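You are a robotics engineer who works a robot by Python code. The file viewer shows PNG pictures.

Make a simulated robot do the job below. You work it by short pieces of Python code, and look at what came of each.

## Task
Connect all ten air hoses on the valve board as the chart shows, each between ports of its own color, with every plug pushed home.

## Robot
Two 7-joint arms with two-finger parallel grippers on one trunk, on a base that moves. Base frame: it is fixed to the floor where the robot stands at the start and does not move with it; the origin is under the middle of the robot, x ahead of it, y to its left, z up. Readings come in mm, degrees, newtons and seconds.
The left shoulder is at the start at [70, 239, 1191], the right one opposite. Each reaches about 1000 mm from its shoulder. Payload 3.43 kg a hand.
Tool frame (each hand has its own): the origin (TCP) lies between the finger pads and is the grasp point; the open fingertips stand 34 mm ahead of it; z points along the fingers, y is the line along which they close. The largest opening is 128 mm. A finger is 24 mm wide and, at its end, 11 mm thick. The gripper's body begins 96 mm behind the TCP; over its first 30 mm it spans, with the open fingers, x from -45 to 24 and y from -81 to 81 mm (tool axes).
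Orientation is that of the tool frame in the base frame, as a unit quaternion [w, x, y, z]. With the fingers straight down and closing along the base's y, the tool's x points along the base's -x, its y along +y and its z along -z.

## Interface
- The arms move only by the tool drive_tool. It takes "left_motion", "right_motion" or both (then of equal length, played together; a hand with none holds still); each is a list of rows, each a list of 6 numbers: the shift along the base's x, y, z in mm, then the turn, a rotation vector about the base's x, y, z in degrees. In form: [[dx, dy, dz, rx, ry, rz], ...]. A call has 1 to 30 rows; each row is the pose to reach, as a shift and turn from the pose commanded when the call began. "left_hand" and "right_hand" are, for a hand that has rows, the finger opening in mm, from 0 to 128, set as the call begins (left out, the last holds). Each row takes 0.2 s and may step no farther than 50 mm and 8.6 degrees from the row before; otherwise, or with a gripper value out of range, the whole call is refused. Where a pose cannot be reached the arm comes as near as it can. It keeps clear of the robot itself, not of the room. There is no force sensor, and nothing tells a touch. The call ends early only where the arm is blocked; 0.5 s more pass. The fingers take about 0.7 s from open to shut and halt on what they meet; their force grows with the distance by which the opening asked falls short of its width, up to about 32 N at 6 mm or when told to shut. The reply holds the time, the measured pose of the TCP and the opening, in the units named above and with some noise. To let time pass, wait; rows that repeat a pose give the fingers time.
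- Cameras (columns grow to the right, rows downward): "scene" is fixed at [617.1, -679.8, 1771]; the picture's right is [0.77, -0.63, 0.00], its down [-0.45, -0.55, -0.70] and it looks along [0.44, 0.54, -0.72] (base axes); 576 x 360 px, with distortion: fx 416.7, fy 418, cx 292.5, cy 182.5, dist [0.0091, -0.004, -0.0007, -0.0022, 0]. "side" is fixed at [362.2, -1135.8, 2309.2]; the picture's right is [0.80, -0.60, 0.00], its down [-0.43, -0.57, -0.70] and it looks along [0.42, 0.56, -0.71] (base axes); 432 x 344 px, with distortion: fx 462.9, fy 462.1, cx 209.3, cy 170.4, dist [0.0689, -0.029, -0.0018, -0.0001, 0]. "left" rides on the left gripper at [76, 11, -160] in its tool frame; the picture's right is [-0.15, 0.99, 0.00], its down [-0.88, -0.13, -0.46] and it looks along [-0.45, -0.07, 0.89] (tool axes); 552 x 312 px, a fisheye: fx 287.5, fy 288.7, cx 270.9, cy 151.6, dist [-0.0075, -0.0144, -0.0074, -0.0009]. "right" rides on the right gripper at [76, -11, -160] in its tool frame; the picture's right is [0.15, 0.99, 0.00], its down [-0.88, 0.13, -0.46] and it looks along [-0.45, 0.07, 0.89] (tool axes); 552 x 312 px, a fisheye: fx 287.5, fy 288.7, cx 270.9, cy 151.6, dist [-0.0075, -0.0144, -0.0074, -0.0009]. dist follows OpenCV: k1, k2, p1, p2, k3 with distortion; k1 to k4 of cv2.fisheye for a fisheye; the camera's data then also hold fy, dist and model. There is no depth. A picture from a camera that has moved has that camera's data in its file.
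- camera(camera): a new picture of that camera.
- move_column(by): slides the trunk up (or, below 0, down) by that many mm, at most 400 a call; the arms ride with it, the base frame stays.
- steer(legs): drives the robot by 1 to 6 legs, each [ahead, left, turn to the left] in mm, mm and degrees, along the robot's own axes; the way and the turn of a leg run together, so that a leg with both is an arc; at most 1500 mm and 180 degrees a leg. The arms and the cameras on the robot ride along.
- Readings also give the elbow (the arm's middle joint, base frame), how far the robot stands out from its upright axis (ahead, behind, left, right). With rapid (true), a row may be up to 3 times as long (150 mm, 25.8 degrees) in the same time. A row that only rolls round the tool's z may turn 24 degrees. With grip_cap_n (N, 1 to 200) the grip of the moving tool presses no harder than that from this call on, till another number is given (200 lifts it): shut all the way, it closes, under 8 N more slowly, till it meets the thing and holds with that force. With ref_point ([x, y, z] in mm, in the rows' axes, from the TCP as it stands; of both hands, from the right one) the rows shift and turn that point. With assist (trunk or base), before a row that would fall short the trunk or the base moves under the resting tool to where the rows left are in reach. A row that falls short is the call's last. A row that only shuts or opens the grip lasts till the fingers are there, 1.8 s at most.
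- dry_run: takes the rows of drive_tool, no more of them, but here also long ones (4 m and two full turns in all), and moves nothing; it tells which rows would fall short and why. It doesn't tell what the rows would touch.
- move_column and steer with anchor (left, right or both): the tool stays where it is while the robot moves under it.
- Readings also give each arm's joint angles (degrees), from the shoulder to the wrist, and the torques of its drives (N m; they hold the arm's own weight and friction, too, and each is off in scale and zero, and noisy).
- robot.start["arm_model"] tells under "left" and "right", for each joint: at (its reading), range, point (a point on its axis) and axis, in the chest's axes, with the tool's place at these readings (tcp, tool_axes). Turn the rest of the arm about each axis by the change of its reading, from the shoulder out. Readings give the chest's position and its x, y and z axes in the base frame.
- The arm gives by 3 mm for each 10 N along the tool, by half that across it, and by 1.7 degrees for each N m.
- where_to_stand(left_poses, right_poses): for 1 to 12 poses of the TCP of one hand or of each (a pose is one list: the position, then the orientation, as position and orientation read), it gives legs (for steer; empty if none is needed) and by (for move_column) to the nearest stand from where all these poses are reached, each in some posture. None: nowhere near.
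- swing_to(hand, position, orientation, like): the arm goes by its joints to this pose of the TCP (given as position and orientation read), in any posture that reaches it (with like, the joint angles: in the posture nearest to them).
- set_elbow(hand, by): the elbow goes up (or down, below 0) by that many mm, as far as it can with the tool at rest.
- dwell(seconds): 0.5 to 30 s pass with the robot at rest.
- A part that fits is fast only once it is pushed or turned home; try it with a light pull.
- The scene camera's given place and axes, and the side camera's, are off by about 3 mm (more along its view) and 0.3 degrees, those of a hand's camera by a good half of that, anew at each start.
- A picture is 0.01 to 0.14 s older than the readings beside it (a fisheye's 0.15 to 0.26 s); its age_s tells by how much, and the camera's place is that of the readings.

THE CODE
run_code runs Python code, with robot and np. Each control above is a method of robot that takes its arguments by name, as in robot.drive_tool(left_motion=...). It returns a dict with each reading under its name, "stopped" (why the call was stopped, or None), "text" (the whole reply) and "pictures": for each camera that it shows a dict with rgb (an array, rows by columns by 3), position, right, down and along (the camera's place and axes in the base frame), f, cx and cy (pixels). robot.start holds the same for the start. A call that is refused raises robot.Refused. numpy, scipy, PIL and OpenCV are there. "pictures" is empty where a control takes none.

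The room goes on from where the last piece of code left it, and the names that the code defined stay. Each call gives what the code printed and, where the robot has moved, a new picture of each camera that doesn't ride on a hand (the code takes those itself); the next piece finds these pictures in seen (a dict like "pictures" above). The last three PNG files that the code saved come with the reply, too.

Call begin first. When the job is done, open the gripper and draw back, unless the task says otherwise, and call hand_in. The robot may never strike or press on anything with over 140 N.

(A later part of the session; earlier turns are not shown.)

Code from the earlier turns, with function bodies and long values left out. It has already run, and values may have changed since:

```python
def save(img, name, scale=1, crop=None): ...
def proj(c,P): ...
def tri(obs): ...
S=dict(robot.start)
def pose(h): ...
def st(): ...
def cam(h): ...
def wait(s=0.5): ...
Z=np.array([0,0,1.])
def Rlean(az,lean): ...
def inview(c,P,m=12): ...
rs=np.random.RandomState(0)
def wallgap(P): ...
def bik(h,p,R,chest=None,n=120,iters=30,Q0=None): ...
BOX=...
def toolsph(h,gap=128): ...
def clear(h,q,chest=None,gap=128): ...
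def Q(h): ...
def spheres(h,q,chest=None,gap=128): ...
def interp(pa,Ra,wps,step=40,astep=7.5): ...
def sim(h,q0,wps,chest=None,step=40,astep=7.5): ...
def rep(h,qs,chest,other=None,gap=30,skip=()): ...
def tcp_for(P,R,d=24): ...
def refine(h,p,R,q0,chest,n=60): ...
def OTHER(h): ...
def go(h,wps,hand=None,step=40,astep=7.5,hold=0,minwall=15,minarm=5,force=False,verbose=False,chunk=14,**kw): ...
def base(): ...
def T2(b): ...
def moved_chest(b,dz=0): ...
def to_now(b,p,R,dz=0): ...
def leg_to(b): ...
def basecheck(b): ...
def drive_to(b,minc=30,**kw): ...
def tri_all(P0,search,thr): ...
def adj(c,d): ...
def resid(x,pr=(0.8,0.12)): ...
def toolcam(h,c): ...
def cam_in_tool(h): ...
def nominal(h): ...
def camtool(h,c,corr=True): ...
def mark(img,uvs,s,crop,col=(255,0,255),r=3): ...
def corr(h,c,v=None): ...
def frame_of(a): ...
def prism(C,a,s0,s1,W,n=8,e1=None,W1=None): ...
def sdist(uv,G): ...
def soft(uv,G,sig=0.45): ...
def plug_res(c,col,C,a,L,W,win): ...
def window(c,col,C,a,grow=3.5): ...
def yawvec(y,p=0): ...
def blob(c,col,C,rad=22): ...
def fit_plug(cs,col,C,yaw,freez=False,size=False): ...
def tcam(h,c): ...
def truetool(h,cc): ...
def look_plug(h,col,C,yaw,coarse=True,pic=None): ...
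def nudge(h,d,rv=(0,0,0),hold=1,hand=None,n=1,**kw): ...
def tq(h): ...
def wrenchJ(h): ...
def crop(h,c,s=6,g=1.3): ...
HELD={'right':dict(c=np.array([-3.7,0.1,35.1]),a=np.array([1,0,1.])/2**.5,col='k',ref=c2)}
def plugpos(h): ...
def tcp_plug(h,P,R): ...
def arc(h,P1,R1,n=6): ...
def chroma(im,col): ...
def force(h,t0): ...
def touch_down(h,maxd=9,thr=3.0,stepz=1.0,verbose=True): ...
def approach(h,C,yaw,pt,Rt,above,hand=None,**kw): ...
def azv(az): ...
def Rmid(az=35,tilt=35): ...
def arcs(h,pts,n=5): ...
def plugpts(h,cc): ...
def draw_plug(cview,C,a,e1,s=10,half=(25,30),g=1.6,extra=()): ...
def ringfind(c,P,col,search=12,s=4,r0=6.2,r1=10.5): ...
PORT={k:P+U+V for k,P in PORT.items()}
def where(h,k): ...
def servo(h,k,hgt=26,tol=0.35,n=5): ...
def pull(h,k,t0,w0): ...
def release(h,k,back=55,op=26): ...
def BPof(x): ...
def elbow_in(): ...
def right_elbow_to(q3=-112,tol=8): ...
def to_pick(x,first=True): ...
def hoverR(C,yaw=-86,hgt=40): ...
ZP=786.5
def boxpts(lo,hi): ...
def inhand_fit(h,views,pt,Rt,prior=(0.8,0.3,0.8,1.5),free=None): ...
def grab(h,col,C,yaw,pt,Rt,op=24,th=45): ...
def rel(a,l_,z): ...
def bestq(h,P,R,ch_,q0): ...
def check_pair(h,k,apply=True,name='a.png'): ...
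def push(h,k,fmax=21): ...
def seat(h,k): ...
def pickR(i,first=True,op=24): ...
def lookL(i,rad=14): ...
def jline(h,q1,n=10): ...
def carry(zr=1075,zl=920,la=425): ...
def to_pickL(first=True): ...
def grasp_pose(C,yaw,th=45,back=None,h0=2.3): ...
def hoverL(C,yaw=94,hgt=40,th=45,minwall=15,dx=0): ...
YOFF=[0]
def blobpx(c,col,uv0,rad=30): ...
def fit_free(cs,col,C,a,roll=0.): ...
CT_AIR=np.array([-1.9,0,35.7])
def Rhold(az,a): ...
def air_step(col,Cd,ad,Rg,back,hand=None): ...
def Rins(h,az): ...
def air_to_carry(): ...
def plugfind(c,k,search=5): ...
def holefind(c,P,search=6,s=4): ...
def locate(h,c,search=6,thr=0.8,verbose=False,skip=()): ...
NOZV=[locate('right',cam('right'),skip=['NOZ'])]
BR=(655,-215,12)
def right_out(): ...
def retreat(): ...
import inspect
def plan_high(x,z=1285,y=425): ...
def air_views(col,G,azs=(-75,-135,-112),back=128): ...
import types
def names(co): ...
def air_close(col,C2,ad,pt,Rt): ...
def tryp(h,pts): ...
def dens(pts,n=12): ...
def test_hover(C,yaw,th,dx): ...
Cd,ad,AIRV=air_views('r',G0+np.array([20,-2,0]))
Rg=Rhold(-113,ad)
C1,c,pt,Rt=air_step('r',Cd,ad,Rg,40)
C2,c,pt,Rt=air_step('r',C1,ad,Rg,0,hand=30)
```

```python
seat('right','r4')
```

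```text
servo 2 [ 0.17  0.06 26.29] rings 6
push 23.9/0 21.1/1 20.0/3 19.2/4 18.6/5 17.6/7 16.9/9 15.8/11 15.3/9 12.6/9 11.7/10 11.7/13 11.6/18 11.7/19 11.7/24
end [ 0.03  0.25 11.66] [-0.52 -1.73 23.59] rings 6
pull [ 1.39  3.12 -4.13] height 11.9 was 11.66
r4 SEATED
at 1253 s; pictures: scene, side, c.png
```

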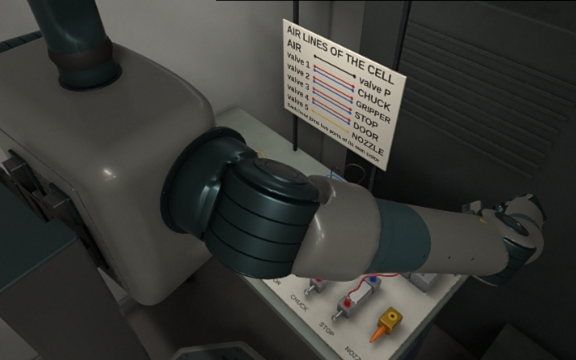

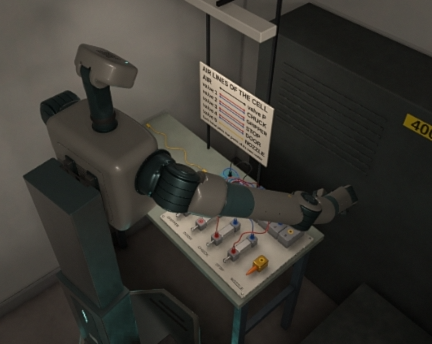

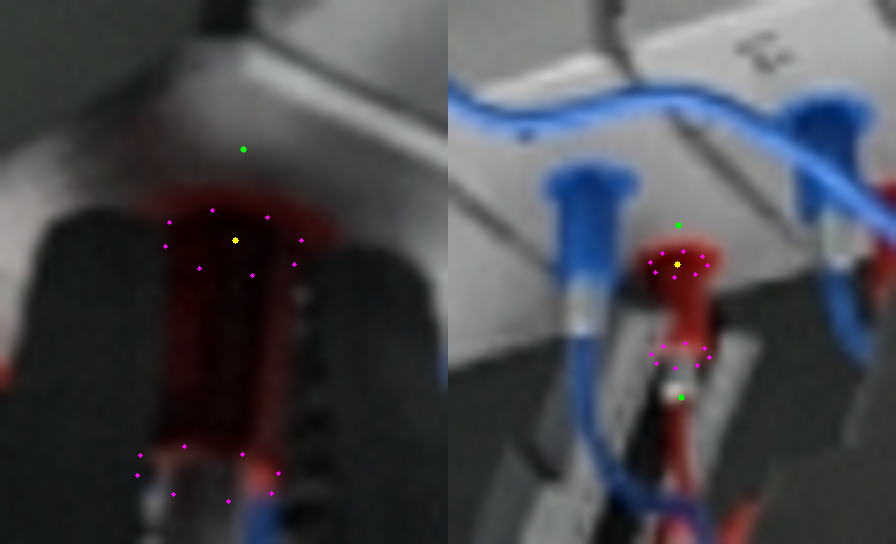

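```python
release('right','r4',back=70,op=22); wait()
c=cam('right'); cc=locate('right',c,skip=['r4'])
save(draw_plug(cc,PORT['r4']+Z*11.5,-Z,pose('right')[1][:,1],extra=[PORT['r4']],s=10,g=1.6,half=(24,34)),'c.png')
right_out()
go('right',[([1090,-545,1000],Rlean(-92,42))],hand=110,verbose=True)
go('left',arcs('left',[([1050,-200,975],Rins('left',168)),(PORT['DOr']+np.array([5,-3,100]),None)]),step=15,verbose=True); wait()
t0=tq('left')
go('left',arcs('left',[(PORT['DOr']+Z*45,None)]),step=15,verbose=True); wait()
print(force('left',t0))
servo('left','DOr',32,tol=0.8); check_pair('left','DOr')
```

```text
right plan True [ 56.  87. -76. 111. 123. -52. -73.] {'marg': (6, 19)}
right plan True [ 46.  91. -89. 114. 128. -36. -94.] {'marg': (4, 30)}
left plan True [-10.   8. -56. 130. -28. -79.  31.] {'marg': (4, 10)}
left plan True [-11.  11. -56. 123. -30. -71.  36.] {'marg': (4, 16), 'board': 59}
[ 1.91 -0.67 -2.2 ]
servo 1 [-0.23 -0.15 32.42] rings 5
in-hand change [-0.63  0.15 -0.58  5.6 ] res 0.5 rings 5 5 dist 580
plug [-0.3  -0.11 32.41] [ 0.   -0.01 -1.  ]
at 1268 s; pictures: scene, side, c.png, a.png, b.png
```

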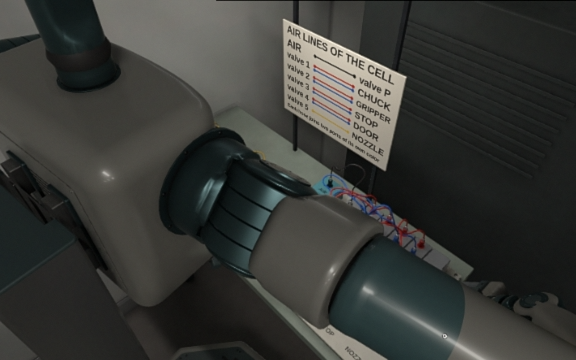

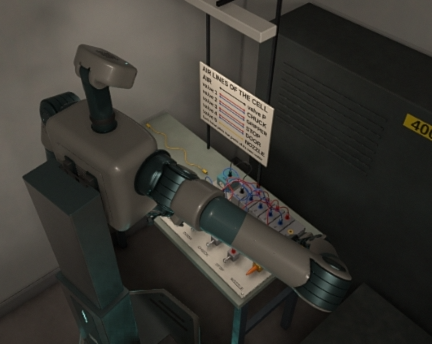

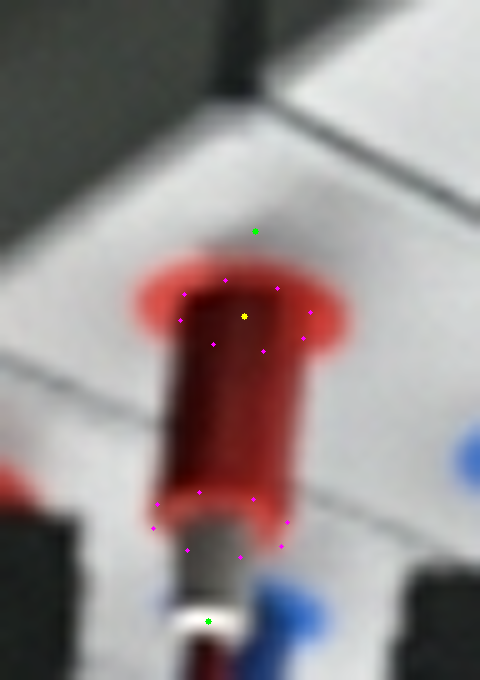

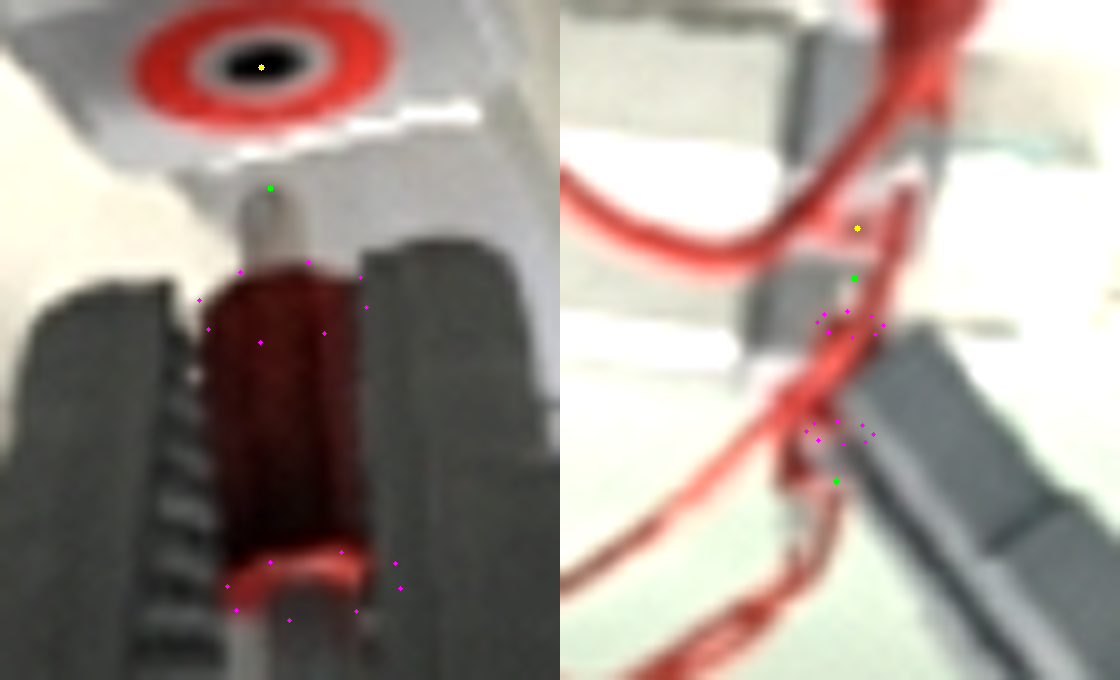

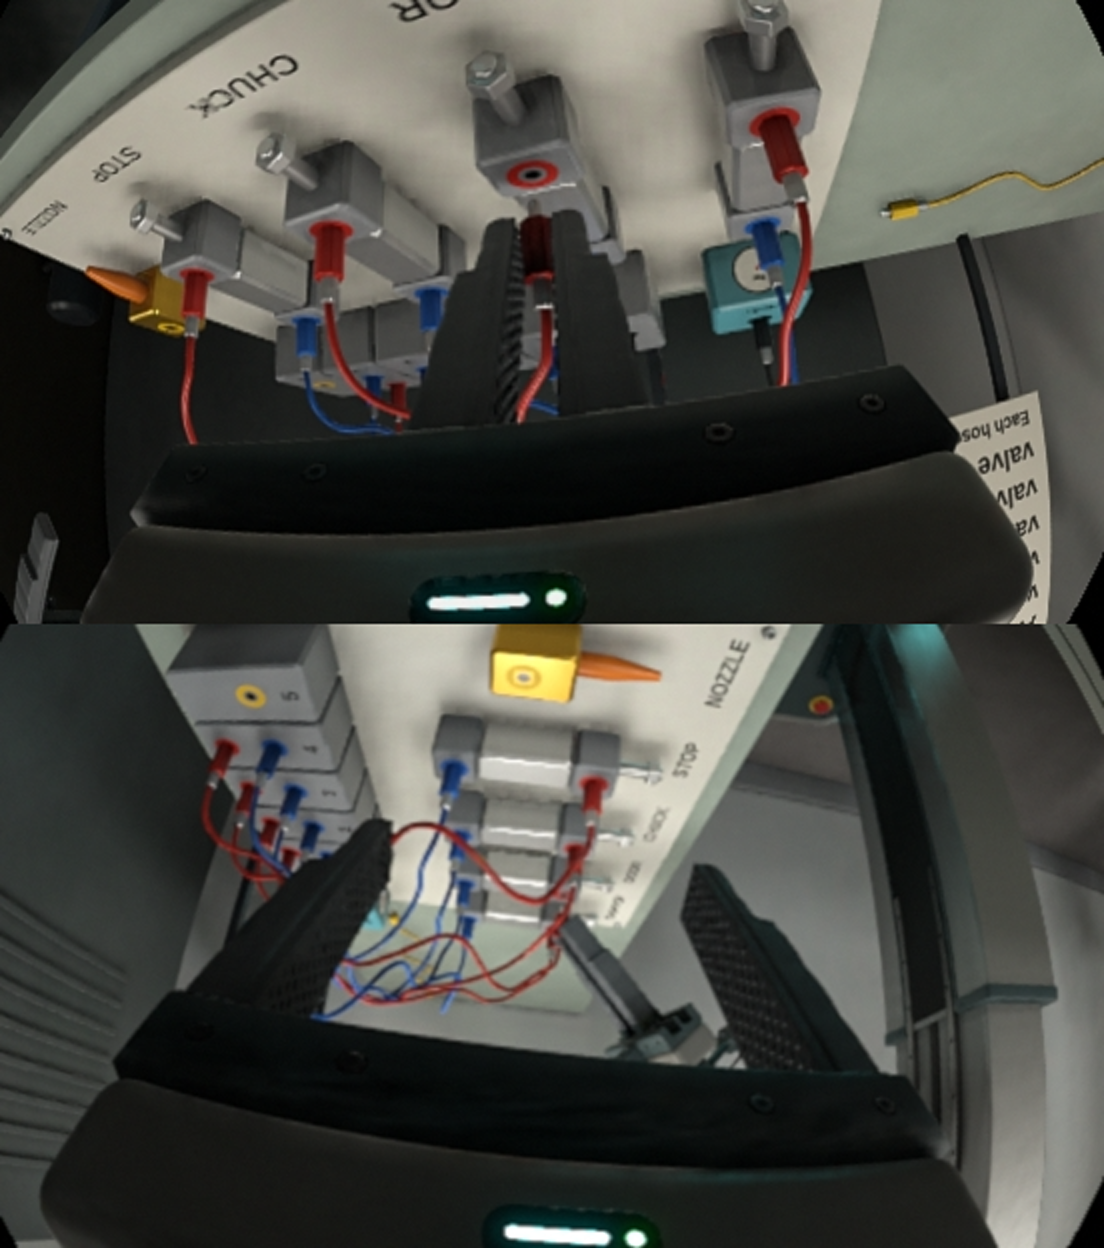

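```python
seat('left','DOr')
```

```text
servo 1 [ 0.09 -0.18 25.84] rings 5
push 24.1/1 22.0/1 20.4/2 19.1/3 18.4/6 17.2/7 16.5/8 15.9/11 15.6/12 14.4/12 12.6/11 11.2/10 11.2/15 11.2/18 11.1/21 11.1/24
end [-0.2   0.37 11.12] [-2.21  0.83 23.9 ] rings 4
pull [ 6.   -2.46 -4.85] height 11.2 was 11.12
DOr SEATED
at 1283 s; pictures: scene, side, c.png
```

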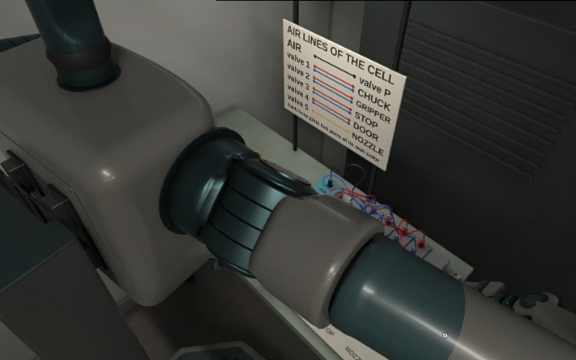

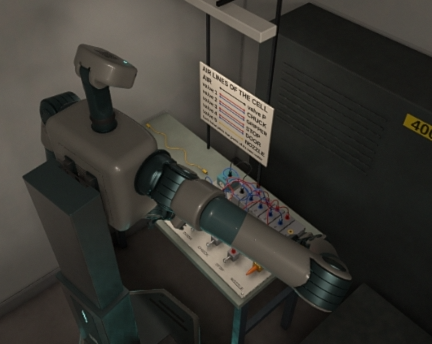

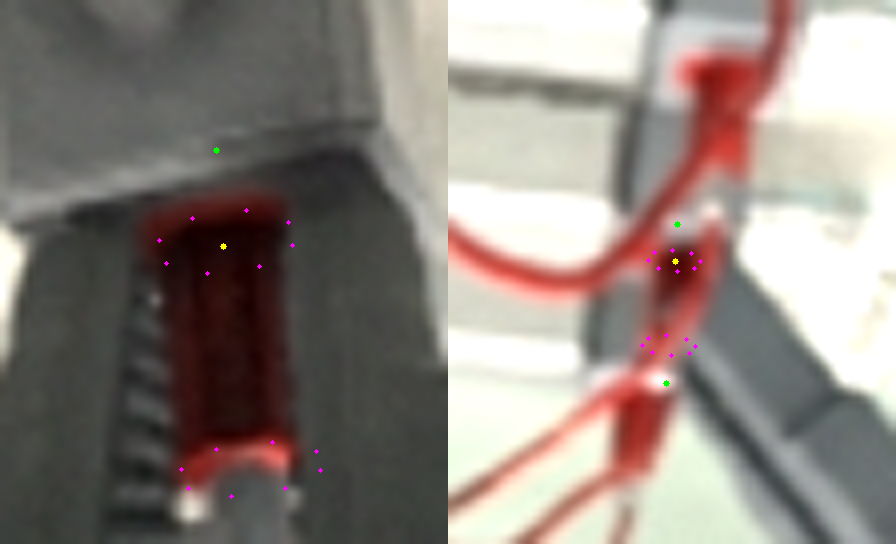

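```python
release('left','DOr',back=50); wait()
c=cam('left'); cc=locate('left',c,skip=['DOr'])
save(draw_plug(cc,PORT['DOr']+Z*11.5,-Z,pose('left')[1][:,1],extra=[PORT['DOr']],s=10,g=1.6,half=(28,34)),'c.png')
print(len(NOZV), type(NOZV[0]))
NV=[]
for p_,az,ln in [([1090,-545,1000],-92,42),([1200,-545,1030],-80,42),([1130,-500,1040],-120,30)]:
    go('right',[(p_,Rlean(az,ln))],hand=110,verbose=True); wait()
    c=cam('right'); NV.append(locate('right',c,skip=['NOZ'],verbose=True))
save(np.vstack([v['rgb'] for v in NV[1:]]),'b.png',2)
save(NV[0]['rgb'],'a.png',2)
```

```text
4 <class 'dict'>
right plan True [ 44.  90. -88. 114. 128. -36. -94.] {'marg': (4, 30)}
right pnp [ 0.71 -0.94  1.08  0.02  0.03 -0.03] {'b4*': [-0.1, 0.3], 'y5': [0.0, -0.0], 'STr*': [0.0, -0.0], 'STb*': [-0.1, -0.2]}
right plan True [ 54.  78. -80.  95. 127. -62. -96.] {'marg': (4, 36)}
right pnp [-0.11  1.59  1.   -0.06  0.01 -0.  ] {'r4*': [0.1, -0.1], 'b4*': [-0.0, 0.1], 'y5': [-0.0, 0.0]}
right plan True [ 54.  89. -88. 131.  71. -36.  -8.] {'marg': (4, 13)}
right pnp [ 0.98 -0.33  1.03 -0.02  0.02  0.06] {'y5': [0.0, -0.0], 'STr*': [-0.0, -0.1], 'STb*': [-0.1, 1.2]}
at 1291 s; pictures: scene, side, c.png, b.png, a.png
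```

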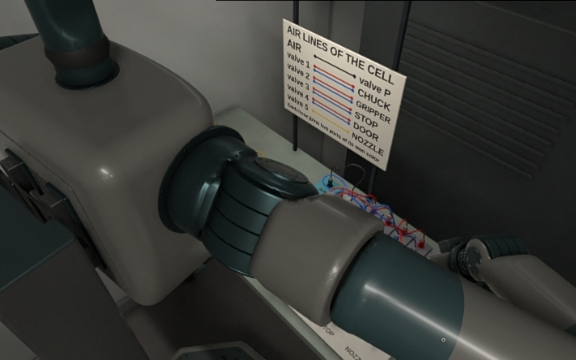

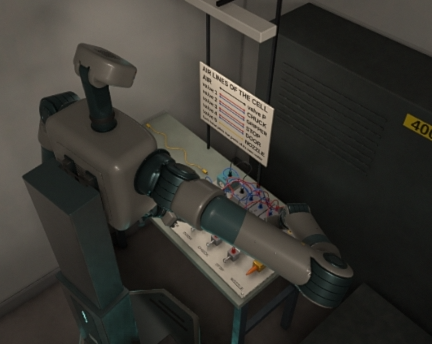

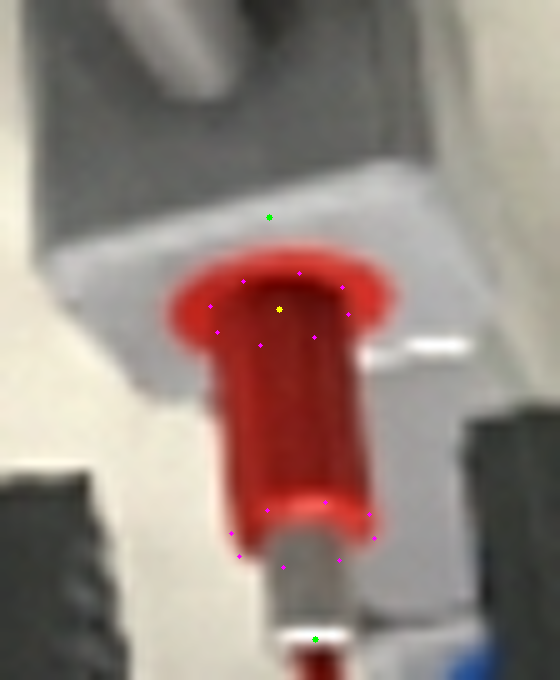

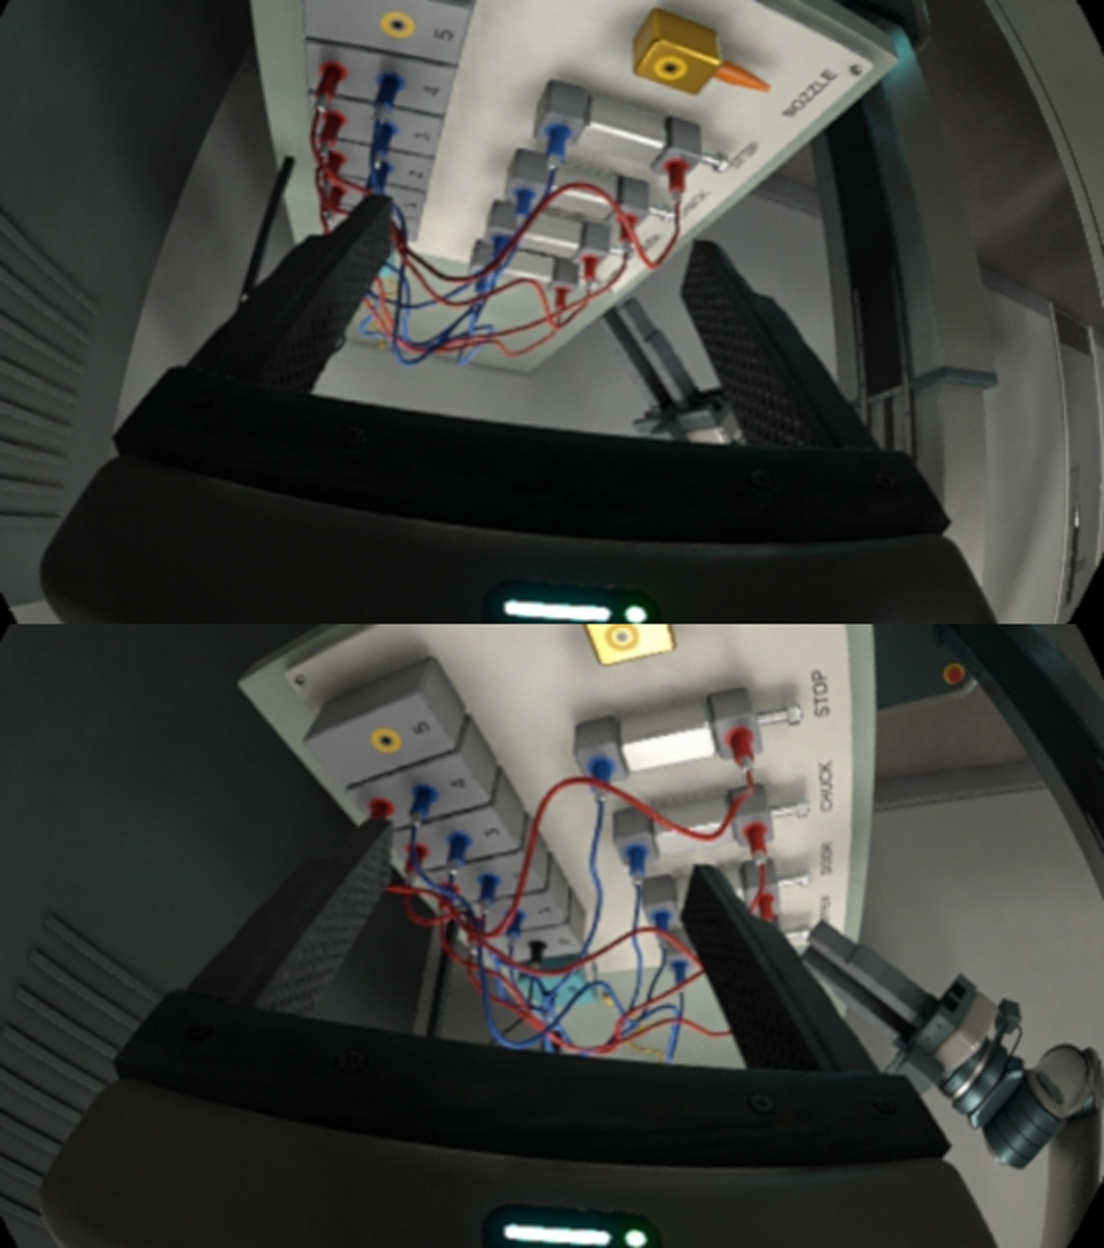

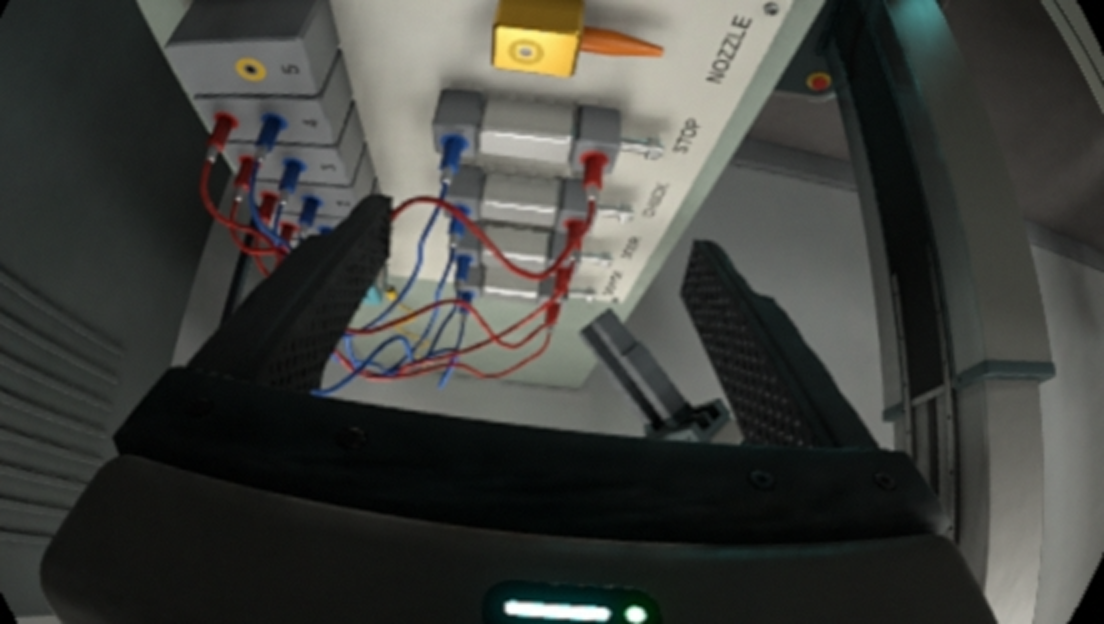

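```python
obs=[]
for v in NV+list(NOZV):
    if inview(v,PORT['NOZ'],6):
        Qp,uv,s_=holefind(v,PORT['NOZ'],5); print(np.round(v['position']),np.round(Qp-PORT['NOZ'],2),round(s_,2))
        if s_>0.7: obs.append((v,uv))
P_,e=tri(obs); print(P_,P_-PORT['NOZ'],np.round(e,2)); print({k:PORT[k] for k in ('STr','STb','CHb','y5','NOZ')})
def curve(v1,p1,v2,p2):
    rp=dens(p2)/2; out=[]
    for q in p1:
        uv=np.array(q)/2
        res=[tri([(v1,uv),(v2,u)]) for u in rp]; es=np.array([sum(r_[1]) for r_ in res])
        idx=[i for i in range(1,len(es)-1) if es[i]<=es[i-1] and es[i]<=es[i+1] and es[i]<3]
        print(q,[np.round(res[i][0]).tolist() for i in idx])
curve(NV[1],[(672,240),(655,266),(635,235),(610,195),(580,185),(545,205),(510,245),(470,278),(430,265)],NV[2],[(x_,y_-624) for x_,y_ in [(750,775),(738,810),(712,836),(670,825),(625,797),(580,779),(545,800),(530,860),(515,915),(490,936),(460,915)]])
```

```text
[1107. -709. 1069.] [-0.31  0.73  0.  ] 0.86
[1248. -701. 1099.] [-0.31  0.73  0.  ] 0.96
[1261. -588.  959.] [-1.59  1.13  0.  ] 0.86
[1234. -660. 1019.] [-0.79  0.44  0.  ] 0.93
[1133. -659. 1029.] [-0.31  0.73  0.  ] 0.98
[ 856. -213.  947.] [ 0.54 -0.46  0.  ] 0.9
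[1104.6  -473.37  828.7 ] [-0.31  0.27  0.51] [0.03 0.2  0.61 0.31 0.08 0.13]
{'STr': array([1043.63, -380.45,  828.63]), 'STb': array([1143.15, -373.9 ,  828.62]), 'CHb': array([1136.82, -277.41,  828.47]), 'y5': array([1275.02, -449.05,  842.51]), 'NOZ': array([1104.91, -473.64,  828.18])}
(672, 240) [[1054.0, -391.0, 904.0]]
(655, 266) [[1075.0, -403.0, 935.0], [1095.0, -436.0, 953.0], [1129.0, -495.0, 986.0]]
(635, 235) [[1067.0, -357.0, 888.0], [1110.0, -439.0, 938.0], [1130.0, -477.0, 961.0]]
(610, 195) [[1053.0, -278.0, 804.0], [1134.0, -451.0, 926.0]]
(580, 185) [[1062.0, -221.0, 763.0], [1122.0, -374.0, 870.0], [1145.0, -435.0, 913.0]]
(545, 205) [[1163.0, -427.0, 928.0]]
(510, 245) [[1176.0, -409.0, 949.0]]
(470, 278) [[1193.0, -391.0, 968.0]]
(430, 265) [[1215.0, -361.0, 953.0], [1216.0, -369.0, 956.0]]
at 1291 s; pictures: none, as the robot has not moved
```

```python
PORT['NOZ']=np.array([1104.65,-473.4,828.6])
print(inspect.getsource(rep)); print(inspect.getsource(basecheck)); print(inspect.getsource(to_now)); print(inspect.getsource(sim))
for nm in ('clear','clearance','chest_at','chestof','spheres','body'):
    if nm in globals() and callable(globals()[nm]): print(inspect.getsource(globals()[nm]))
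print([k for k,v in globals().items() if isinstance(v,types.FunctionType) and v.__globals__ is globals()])
print({k:v for k,v in S.items() if k not in('pictures','text')})
```

```text
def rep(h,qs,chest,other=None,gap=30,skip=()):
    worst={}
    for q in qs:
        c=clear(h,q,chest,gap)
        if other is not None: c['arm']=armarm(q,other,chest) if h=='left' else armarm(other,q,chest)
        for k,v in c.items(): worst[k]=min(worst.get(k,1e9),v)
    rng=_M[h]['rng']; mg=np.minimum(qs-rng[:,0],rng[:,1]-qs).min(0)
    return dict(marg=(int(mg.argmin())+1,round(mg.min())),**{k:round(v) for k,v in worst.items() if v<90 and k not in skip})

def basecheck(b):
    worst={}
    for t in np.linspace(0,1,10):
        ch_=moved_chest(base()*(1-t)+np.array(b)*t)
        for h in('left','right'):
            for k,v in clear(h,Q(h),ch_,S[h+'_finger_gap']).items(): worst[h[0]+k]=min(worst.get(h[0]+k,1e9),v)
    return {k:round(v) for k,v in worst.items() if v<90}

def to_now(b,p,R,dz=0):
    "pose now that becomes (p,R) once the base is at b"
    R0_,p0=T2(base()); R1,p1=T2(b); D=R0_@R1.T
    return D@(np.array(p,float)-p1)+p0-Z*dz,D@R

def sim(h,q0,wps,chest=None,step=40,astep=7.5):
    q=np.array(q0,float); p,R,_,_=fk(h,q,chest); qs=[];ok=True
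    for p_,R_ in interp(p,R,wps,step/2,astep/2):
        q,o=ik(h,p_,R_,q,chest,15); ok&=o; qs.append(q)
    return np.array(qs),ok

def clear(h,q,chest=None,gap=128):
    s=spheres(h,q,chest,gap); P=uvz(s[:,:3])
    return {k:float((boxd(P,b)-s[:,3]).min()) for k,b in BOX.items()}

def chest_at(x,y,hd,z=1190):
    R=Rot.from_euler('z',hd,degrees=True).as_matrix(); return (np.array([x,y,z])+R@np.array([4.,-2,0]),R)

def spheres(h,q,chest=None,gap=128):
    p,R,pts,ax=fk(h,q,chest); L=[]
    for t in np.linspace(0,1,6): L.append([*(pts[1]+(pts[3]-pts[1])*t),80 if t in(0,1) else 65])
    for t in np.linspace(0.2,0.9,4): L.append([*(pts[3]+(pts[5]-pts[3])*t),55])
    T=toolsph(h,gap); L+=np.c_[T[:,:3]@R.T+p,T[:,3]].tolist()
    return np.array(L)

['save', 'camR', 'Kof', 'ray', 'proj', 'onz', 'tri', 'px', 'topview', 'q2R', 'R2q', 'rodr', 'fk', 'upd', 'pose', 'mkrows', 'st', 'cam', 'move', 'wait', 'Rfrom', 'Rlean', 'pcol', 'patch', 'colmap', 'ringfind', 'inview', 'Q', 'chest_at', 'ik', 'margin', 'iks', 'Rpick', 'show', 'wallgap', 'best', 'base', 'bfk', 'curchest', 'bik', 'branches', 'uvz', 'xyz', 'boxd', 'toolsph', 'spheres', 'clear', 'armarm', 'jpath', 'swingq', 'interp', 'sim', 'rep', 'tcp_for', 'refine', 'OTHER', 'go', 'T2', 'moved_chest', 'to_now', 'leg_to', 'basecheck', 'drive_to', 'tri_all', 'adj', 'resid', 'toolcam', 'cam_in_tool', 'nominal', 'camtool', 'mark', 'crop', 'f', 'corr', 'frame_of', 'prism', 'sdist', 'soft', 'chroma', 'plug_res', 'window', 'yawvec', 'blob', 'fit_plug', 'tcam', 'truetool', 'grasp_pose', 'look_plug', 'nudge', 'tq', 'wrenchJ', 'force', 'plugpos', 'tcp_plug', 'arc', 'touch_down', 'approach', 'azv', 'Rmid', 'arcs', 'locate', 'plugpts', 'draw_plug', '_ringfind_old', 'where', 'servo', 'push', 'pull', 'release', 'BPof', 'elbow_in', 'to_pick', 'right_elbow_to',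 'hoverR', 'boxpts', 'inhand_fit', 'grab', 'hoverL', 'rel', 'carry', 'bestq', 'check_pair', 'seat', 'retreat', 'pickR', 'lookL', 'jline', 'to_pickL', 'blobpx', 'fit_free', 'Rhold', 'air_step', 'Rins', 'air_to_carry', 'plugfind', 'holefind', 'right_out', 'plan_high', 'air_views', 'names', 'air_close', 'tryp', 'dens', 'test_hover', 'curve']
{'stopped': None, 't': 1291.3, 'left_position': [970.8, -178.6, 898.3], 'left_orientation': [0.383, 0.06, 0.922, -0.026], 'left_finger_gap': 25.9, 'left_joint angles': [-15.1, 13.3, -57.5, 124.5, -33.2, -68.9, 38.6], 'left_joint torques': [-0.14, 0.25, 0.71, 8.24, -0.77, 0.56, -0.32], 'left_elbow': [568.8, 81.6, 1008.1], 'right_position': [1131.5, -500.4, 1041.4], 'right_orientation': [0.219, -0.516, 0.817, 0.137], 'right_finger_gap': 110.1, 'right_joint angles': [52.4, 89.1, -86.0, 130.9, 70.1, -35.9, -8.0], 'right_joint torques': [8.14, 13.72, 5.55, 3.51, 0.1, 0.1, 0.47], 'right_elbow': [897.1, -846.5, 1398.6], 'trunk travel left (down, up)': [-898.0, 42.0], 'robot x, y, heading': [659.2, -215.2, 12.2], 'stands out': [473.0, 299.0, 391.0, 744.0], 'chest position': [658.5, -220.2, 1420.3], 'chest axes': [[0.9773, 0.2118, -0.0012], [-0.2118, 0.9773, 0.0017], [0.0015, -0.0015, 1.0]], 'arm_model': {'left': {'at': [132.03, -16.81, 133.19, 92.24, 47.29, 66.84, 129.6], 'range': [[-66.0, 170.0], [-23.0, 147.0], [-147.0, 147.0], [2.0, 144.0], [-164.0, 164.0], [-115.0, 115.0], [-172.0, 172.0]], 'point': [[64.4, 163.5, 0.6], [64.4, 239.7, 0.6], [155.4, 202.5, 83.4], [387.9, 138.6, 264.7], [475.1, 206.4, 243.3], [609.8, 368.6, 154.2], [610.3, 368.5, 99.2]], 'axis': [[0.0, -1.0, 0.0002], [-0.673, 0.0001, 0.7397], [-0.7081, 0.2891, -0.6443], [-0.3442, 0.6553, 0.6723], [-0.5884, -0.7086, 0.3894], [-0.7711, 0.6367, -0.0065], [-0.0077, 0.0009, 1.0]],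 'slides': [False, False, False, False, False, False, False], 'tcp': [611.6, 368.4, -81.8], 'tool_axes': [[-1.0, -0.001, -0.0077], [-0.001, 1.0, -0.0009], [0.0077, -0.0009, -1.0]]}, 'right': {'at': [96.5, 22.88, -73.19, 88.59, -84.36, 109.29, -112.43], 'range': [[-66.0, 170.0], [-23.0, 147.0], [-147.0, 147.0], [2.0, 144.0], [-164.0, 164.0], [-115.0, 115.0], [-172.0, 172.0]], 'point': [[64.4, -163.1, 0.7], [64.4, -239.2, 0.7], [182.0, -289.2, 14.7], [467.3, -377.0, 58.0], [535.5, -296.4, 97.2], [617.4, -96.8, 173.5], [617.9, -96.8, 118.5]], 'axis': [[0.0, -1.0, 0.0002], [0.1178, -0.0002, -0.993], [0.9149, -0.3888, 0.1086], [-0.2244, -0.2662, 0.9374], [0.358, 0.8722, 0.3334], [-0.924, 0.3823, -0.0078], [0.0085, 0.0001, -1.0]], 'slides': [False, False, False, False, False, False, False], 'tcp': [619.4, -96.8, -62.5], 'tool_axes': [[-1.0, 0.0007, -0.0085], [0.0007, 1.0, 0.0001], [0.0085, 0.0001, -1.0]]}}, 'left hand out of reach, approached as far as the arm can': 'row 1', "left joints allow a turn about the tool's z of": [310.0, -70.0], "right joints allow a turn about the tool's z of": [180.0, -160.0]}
at 1291 s; pictures: none, as the robot has not moved
```

```python
SH=dens([(1044,-380,840),(1044,-381,870),(1054,-391,904),(1075,-403,935),(1110,-430,935),(1140,-440,915),(1163,-427,928),(1176,-409,949),(1193,-391,968),(1216,-365,955),(1290,-340,915),(1309,-337,870)],6)
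print(np.round(toolsph('left',12)))
def hose_gap(h,p,R,gap=12):
    T=toolsph(h,gap); P=T[:,:3]@R.T+p
    return float((np.linalg.norm(P[:,None]-SH[None],axis=2)-T[:,3:4]).min())
cL_=np.array([-4.4,0,36.6]); cR_=np.array([-1.3,0,35.4])
for az in (150,165,175,185,195):
    R=Rlean(az,45); print('left',az,[round(hose_gap('left',PORT['NOZ']+Z*hh-R@cL_,R)) for hh in (11.5,45,90,130)])
for az in (-60,-80,-100,-115):
    R=Rlean(az,45); print('right',az,[round(hose_gap('right',PORT['y5']+Z*hh-R@cR_,R)) for hh in (11.5,45,90,130)])
for b in [(655,-215,12),(635,-215,0),(620,-215,-10),(600,-215,-18)]:
    ch_=moved_chest(b)
    for az in (165,175,185):
        R=Rlean(az,45); Qs,pts,mg=bik('left',PORT['NOZ']+Z*11.5-R@cL_,R,ch_,Q0=np.array([-10,-5,-55,100,-40,-60,30])+rs.randn(30,7)*10)
        print(b,'L',az,(np.round(Qs[0]),round(mg[0]),np.round(pts[0][3])) if len(Qs) else None)
    for az in (-80,-100):
        R=Rlean(az,45); Qs,pts,mg=bik('right',PORT['y5']+Z*11.5-R@cR_,R,ch_,Q0=np.array([55,55,-80,70,120,-60,-100])+rs.randn(30,7)*10)
        print(b,'R',az,(np.round(Qs[0]),round(mg[0]),np.round(pts[0][3]),{k:round(v) for k,v in clear('right',Qs[0],ch_,12).items() if v<100}) if len(Qs) else None)
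print(BOX)
```

```text
[[ -25.  -60. -116.   22.]
 [   4.  -60. -116.   22.]
 [ -25.  -20. -116.   22.]
 [   4.  -20. -116.   22.]
 [ -25.   20. -116.   22.]
 [   4.   20. -116.   22.]
 [ -25.   60. -116.   22.]
 [   4.   60. -116.   22.]
 [  76.   11. -165.   32.]
 [  45.    0. -170.   30.]
 [   0.    0. -160.   50.]
 [   0.    0. -236.   58.]
 [   0.   14.  -70.   15.]
 [   0.   14.  -40.   15.]
 [   0.   14.  -10.   15.]
 [   0.  -14.  -70.   15.]
 [   0.  -14.  -40.   15.]
 [   0.  -14.  -10.   15.]]
left 150 [23, 22, 19, 47]
left 165 [36, 37, 29, 53]
left 175 [47, 43, 35, 57]
left 185 [59, 48, 41, 61]
left 195 [72, 53, 47, 66]
right -60 [115, 112, 114, 119]
right -80 [113, 106, 105, 111]
right -100 [102, 94, 94, 101]
right -115 [80, 85, 85, 93]
(655, -215, 12) L 165 (array([  1., -22., -67.,  73., -42., -64.,  52.]), 0, array([ 725., -155., 1037.]))
(655, -215, 12) L 175 None
(655, -215, 12) L 185 None
(655, -215, 12) R -80 (array([  41.,   50.,  -65.,   59.,  120.,  -68., -107.]), 44, array([1033., -702., 1207.]), {'table': 89, 'board': 38})
(655, -215, 12) R -100 (array([ 32.,  58., -61.,  75., 120., -48., -89.]), 44, array([ 984., -749., 1214.]), {'table': 89, 'board': 38})
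(635, -215, 0) L 165 (array([  2., -20., -56.,  78., -43., -65.,  52.]), 3, array([ 731., -151., 1029.]))
(635, -215, 0) L 175 None
(635, -215, 0) L 185 None
(635, -215, 0) R -80 (array([  53.,   28.,  -69.,   35.,  115.,  -79., -114.]), 33, array([1020., -633., 1196.]), {'table': 89, 'board': 38})
(635, -215, 0) R -100 (array([ 45.,  40., -66.,  60., 113., -58., -90.]), 51, array([ 955., -709., 1184.]), {'table': 89, 'board': 38})
(620, -215, -10) L 165 (array([  8., -13., -55.,  83., -39., -72.,  59.]), 10, array([ 774., -129., 1016.]))
(620, -215, -10) L 175 (array([  2., -22., -45.,  76., -52., -70.,  62.]), 0, array([ 731., -184., 1036.]))
(620, -215, -10) L 185 None
(620, -215, -10) R -80 None
(620, -215, -10) R -100 (array([ 53.,  21., -67.,  40., 110., -66., -97.]), 38, array([ 947., -649., 1182.]), {'table': 89, 'board': 38})
(600, -215, -18) L 165 (array([  5., -12., -43.,  86., -41., -71.,  55.]), 11, array([ 755., -138., 1011.]))
(600, -215, -18) L 175 (array([  8., -15., -46.,  80., -45., -78.,  67.]), 8, array([ 770., -163., 1021.]))
(600, -215, -18) L 185 (array([  9., -21., -42.,  73., -52., -81.,  74.]), 2, array([ 762., -202., 1037.]))
(600, -215, -18) R -80 None
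(600, -215, -18) R -100 None
{'table': ((893, -625, 700), (1365, 440, 781)), 'board': ((950, -610, 785), (1345, -80, 832)), 'chart': ((1325, -305, 945), (1360, 135, 1260)), 'post1': ((1332, 70, 785), (1360, 100, 1800)), 'post2': ((1332, -270, 785), (1360, -240, 1800)), 'wall': ((-1000, 438, 0), (2000, 900, 3000)), 'cab': ((-500, -1300, 0), (595, -600, 1030)), 'black': ((1560, -2000, 0), (2500, -50, 2000)), 'lamp': ((1130, -400, 1520), (1360, 250, 1800))}
at 1291 s; pictures: none, as the robot has not moved
```

```python
go('right',[([1150,-520,1060],Rlean(-100,40))],hand=36,verbose=True)
retreat(); to_pickL()
P7=np.array([1199,497,ZP]); YOFF[0]=0
print(test_hover(P7,94,45,0))
hoverL(P7,94,35,45)
C,yaw,e,pt,Rt,c=look_plug('left','y',P7,94,14,'b.png'); print(C,yaw,e)
save(c['rgb'],'a.png',2)
```

```text
right plan True [ 54.  90. -85. 117. 117. -39. -69.] {'marg': (4, 17)}
right plan True [ 62.  88. -77. 117. 116. -50. -57.] {'marg': (4, 27)}
left plan True [ -5.  27. -45. 133. -13. -69.  37.] {'marg': (4, 11)}
right plan True [ 60.  65. -79. 126.  90. -42. -29.] {'marg': (4, 18)}
left plan True [ 56.  22. -61. 113.  -7. -97. -25.] {'marg': (4, 9), 'wall': 83}
{'lchart': 35, 'lpost1': 58, 'rchart': 38, 'rpost2': 64}
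(True, array([ 22.,  -0., -25.,  67., -35., -94., -82.]), {'marg': (6, 9), 'table': 29, 'chart': 55, 'post1': 82, 'wall': 47})
tip to wall 31
left plan True [ 22.   1. -25.  73. -35. -99. -85.] {'marg': (6, 9), 'table': 64, 'chart': 55, 'post1': 82, 'wall': 47}
[1199.3   493.77  786.5 ] 93.77914981297462 0.23967870836514718
at 1316 s; pictures: scene, side, b.png, a.png
```

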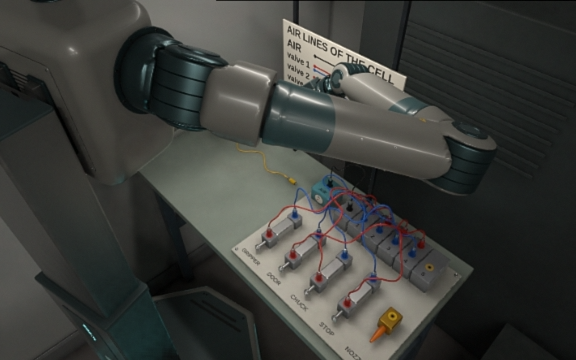

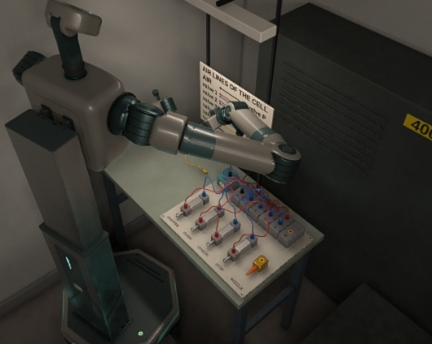

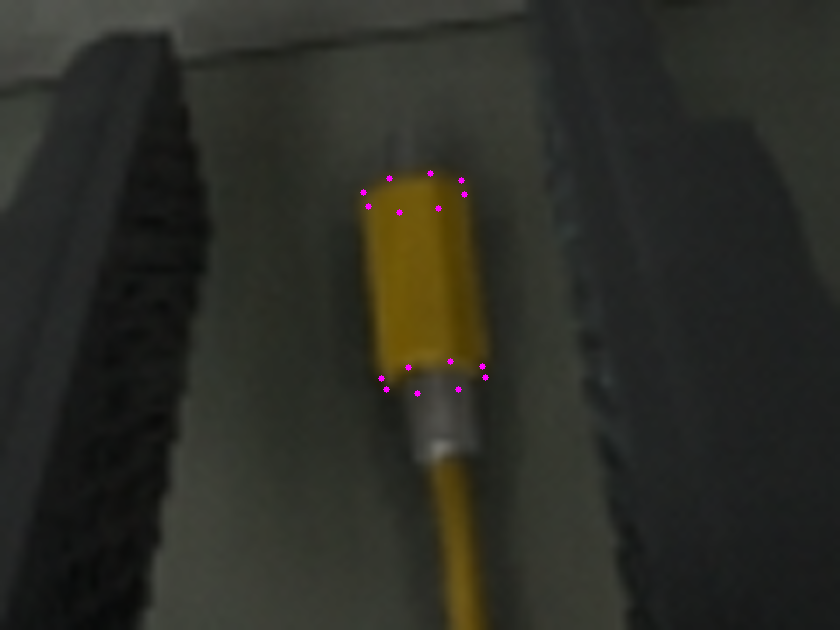

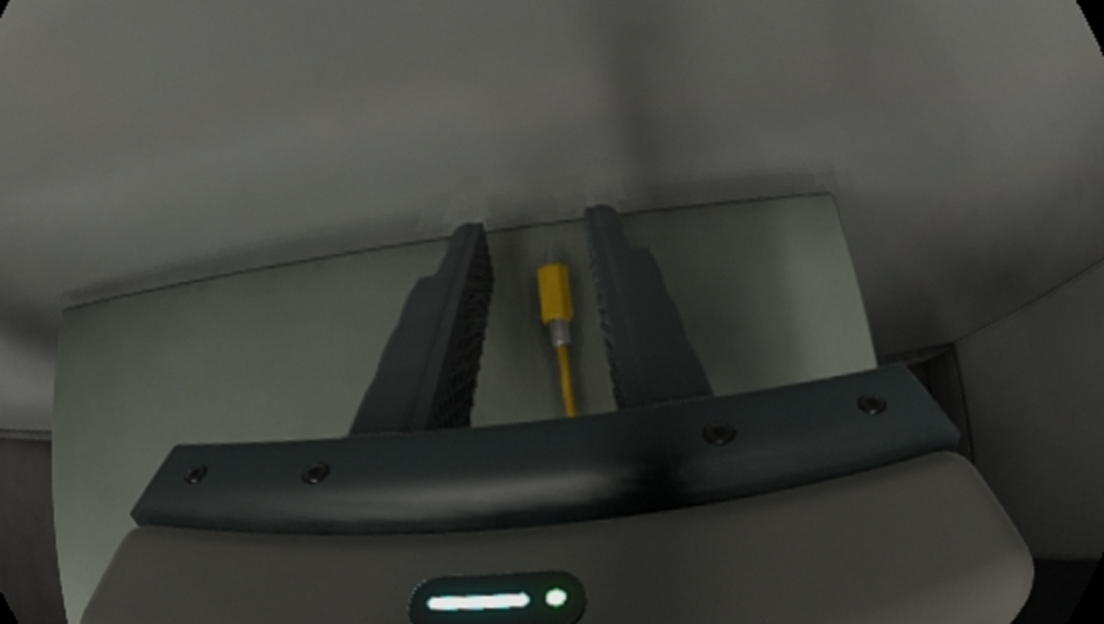

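```python
im=grab('left','y',C,yaw,pt,Rt,op=23,th=45); save(im,'a.png')
save(cam('left')['rgb'],'b.png',2)
L=plugpos('left')
go('left',arcs('left',[([L[0]+5,L[1]-30,885],None)]),verbose=True,step=25)
q1,pw=plan_high(1265,y=425); print(q1,pw)
for p,R in jline('left',q1,10):
    C_=p+R@HELD['left']['c']; print(C_,R@HELD['left']['a'],round(float(wallgap(np.array([p+R[:,2]*55])).min())))
```

```text
fit [1200.06  494.87  786.5 ] 94.5 0.26
to go [-0.22 -0.59 -4.39] 0.28
touch [(812.0, 1.1), (812.0, -0.9), (813.3, 1.0), (813.3, 4.8)]
in tool [-5.04  0.14 39.6 ] [0.71 0.02 0.71] force [-0.36 -0.27  1.14] z 812.6
gap 11.9 held [-4.02  0.05 37.03] [0.71 0.   0.71] check [-0.24 -0.38  0.01  0.02] 0.31
left plan True [  23.   -1.  -27.   81.  -37. -108.  -90.] {'marg': (6, 7), 'table': 71, 'chart': 45, 'post1': 70, 'wall': 58}
[ 28.1   -6.3  -21.51 132.96 -38.25 -96.33 -75.79] [1235.05  405.9  1296.19]
[1229.96  458.35  919.49] [-0.07  1.   -0.02] 59
[1250.41  452.76  955.33] [-0.06  1.   -0.05] 66
[1267.17  447.54  993.41] [-0.05  1.   -0.07] 73
[1279.99  442.75 1033.31] [-0.04  1.   -0.09] 79
[1288.63  438.44 1074.6 ] [-0.03  0.99 -0.11] 84
[1292.92  434.64 1116.82] [-0.01  0.99 -0.13] 88
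[1292.74  431.39 1159.48] [ 0.01  0.99 -0.15] 92
[1288.03  428.69 1202.07] [ 0.03  0.99 -0.17] 95
[1278.76  426.56 1244.09] [ 0.06  0.98 -0.18] 96
[1265.  425. 1285.] [ 0.08  0.98 -0.19] 97
at 1327 s; pictures: scene, side, a.png, b.png
```

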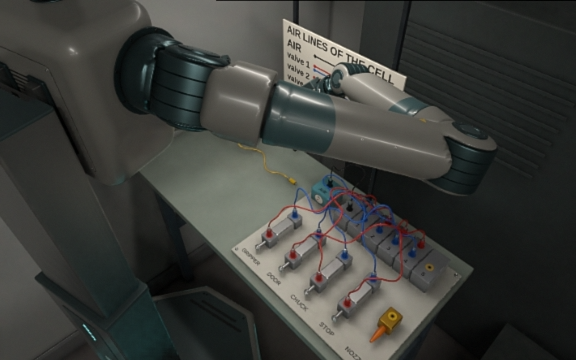

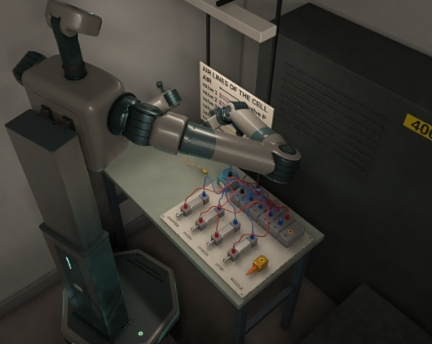

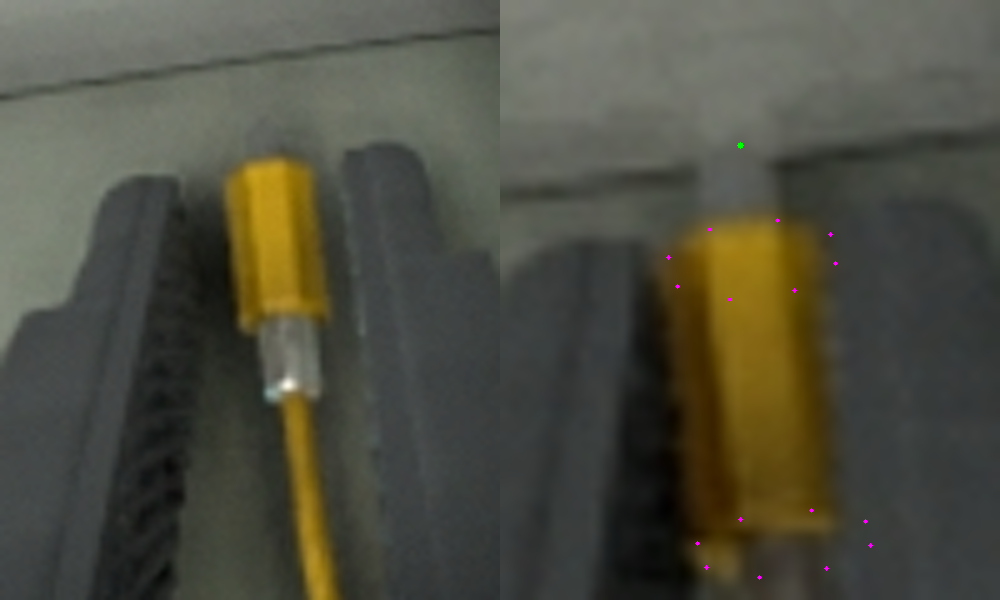

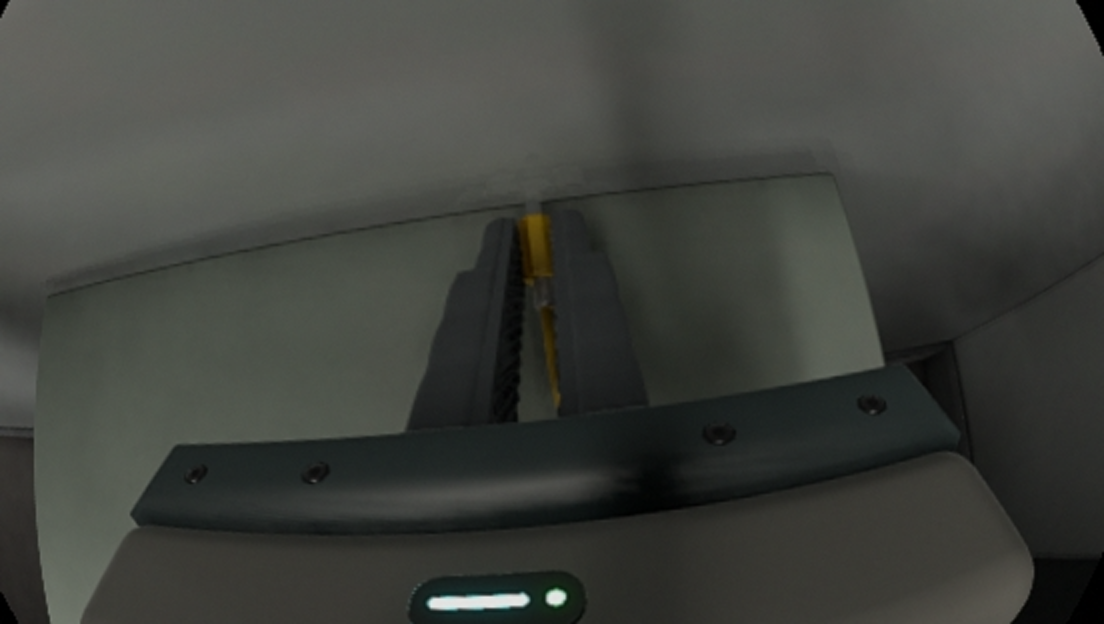

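```python
W=jline('left',q1,16)
go('left',W[:8],verbose=True,chunk=8,step=30)
go('left',W[8:],verbose=True,chunk=8,step=20); wait(1)
print(basecheck((470,0,14)))
drive_to((470,0,14),minc=25); wait(5)
print(plugpos('left'),Q('left'),Q('right'),pose('right')[0])
c=corr('right',cam('right')); G0=plugpos('left')+np.array([-4,-66,-412])
save(mark(c['rgb'],[proj(c,G0)],2,(0,0,552,312)),'b.png')
```

```text
left plan True [  25.   -4.  -23.  108.  -39. -102.  -84.] {'marg': (6, 8), 'chart': 46, 'post1': 71, 'wall': 85}
left plan True [ 27.  -9. -20. 134. -39. -95. -79.] {'marg': (4, 10), 'chart': 78}
{'rchart': 38, 'rpost2': 63}
[1063.78  346.17 1284.13] [ 26.7  -9.6 -19.3 133.7 -39.5 -93.8 -79.4] [ 59.7  65.1 -79.1 126.4  89.5 -42.1 -28.2] [ 972.   -53.8 1103.5]
at 1344 s; pictures: scene, side, b.png
```

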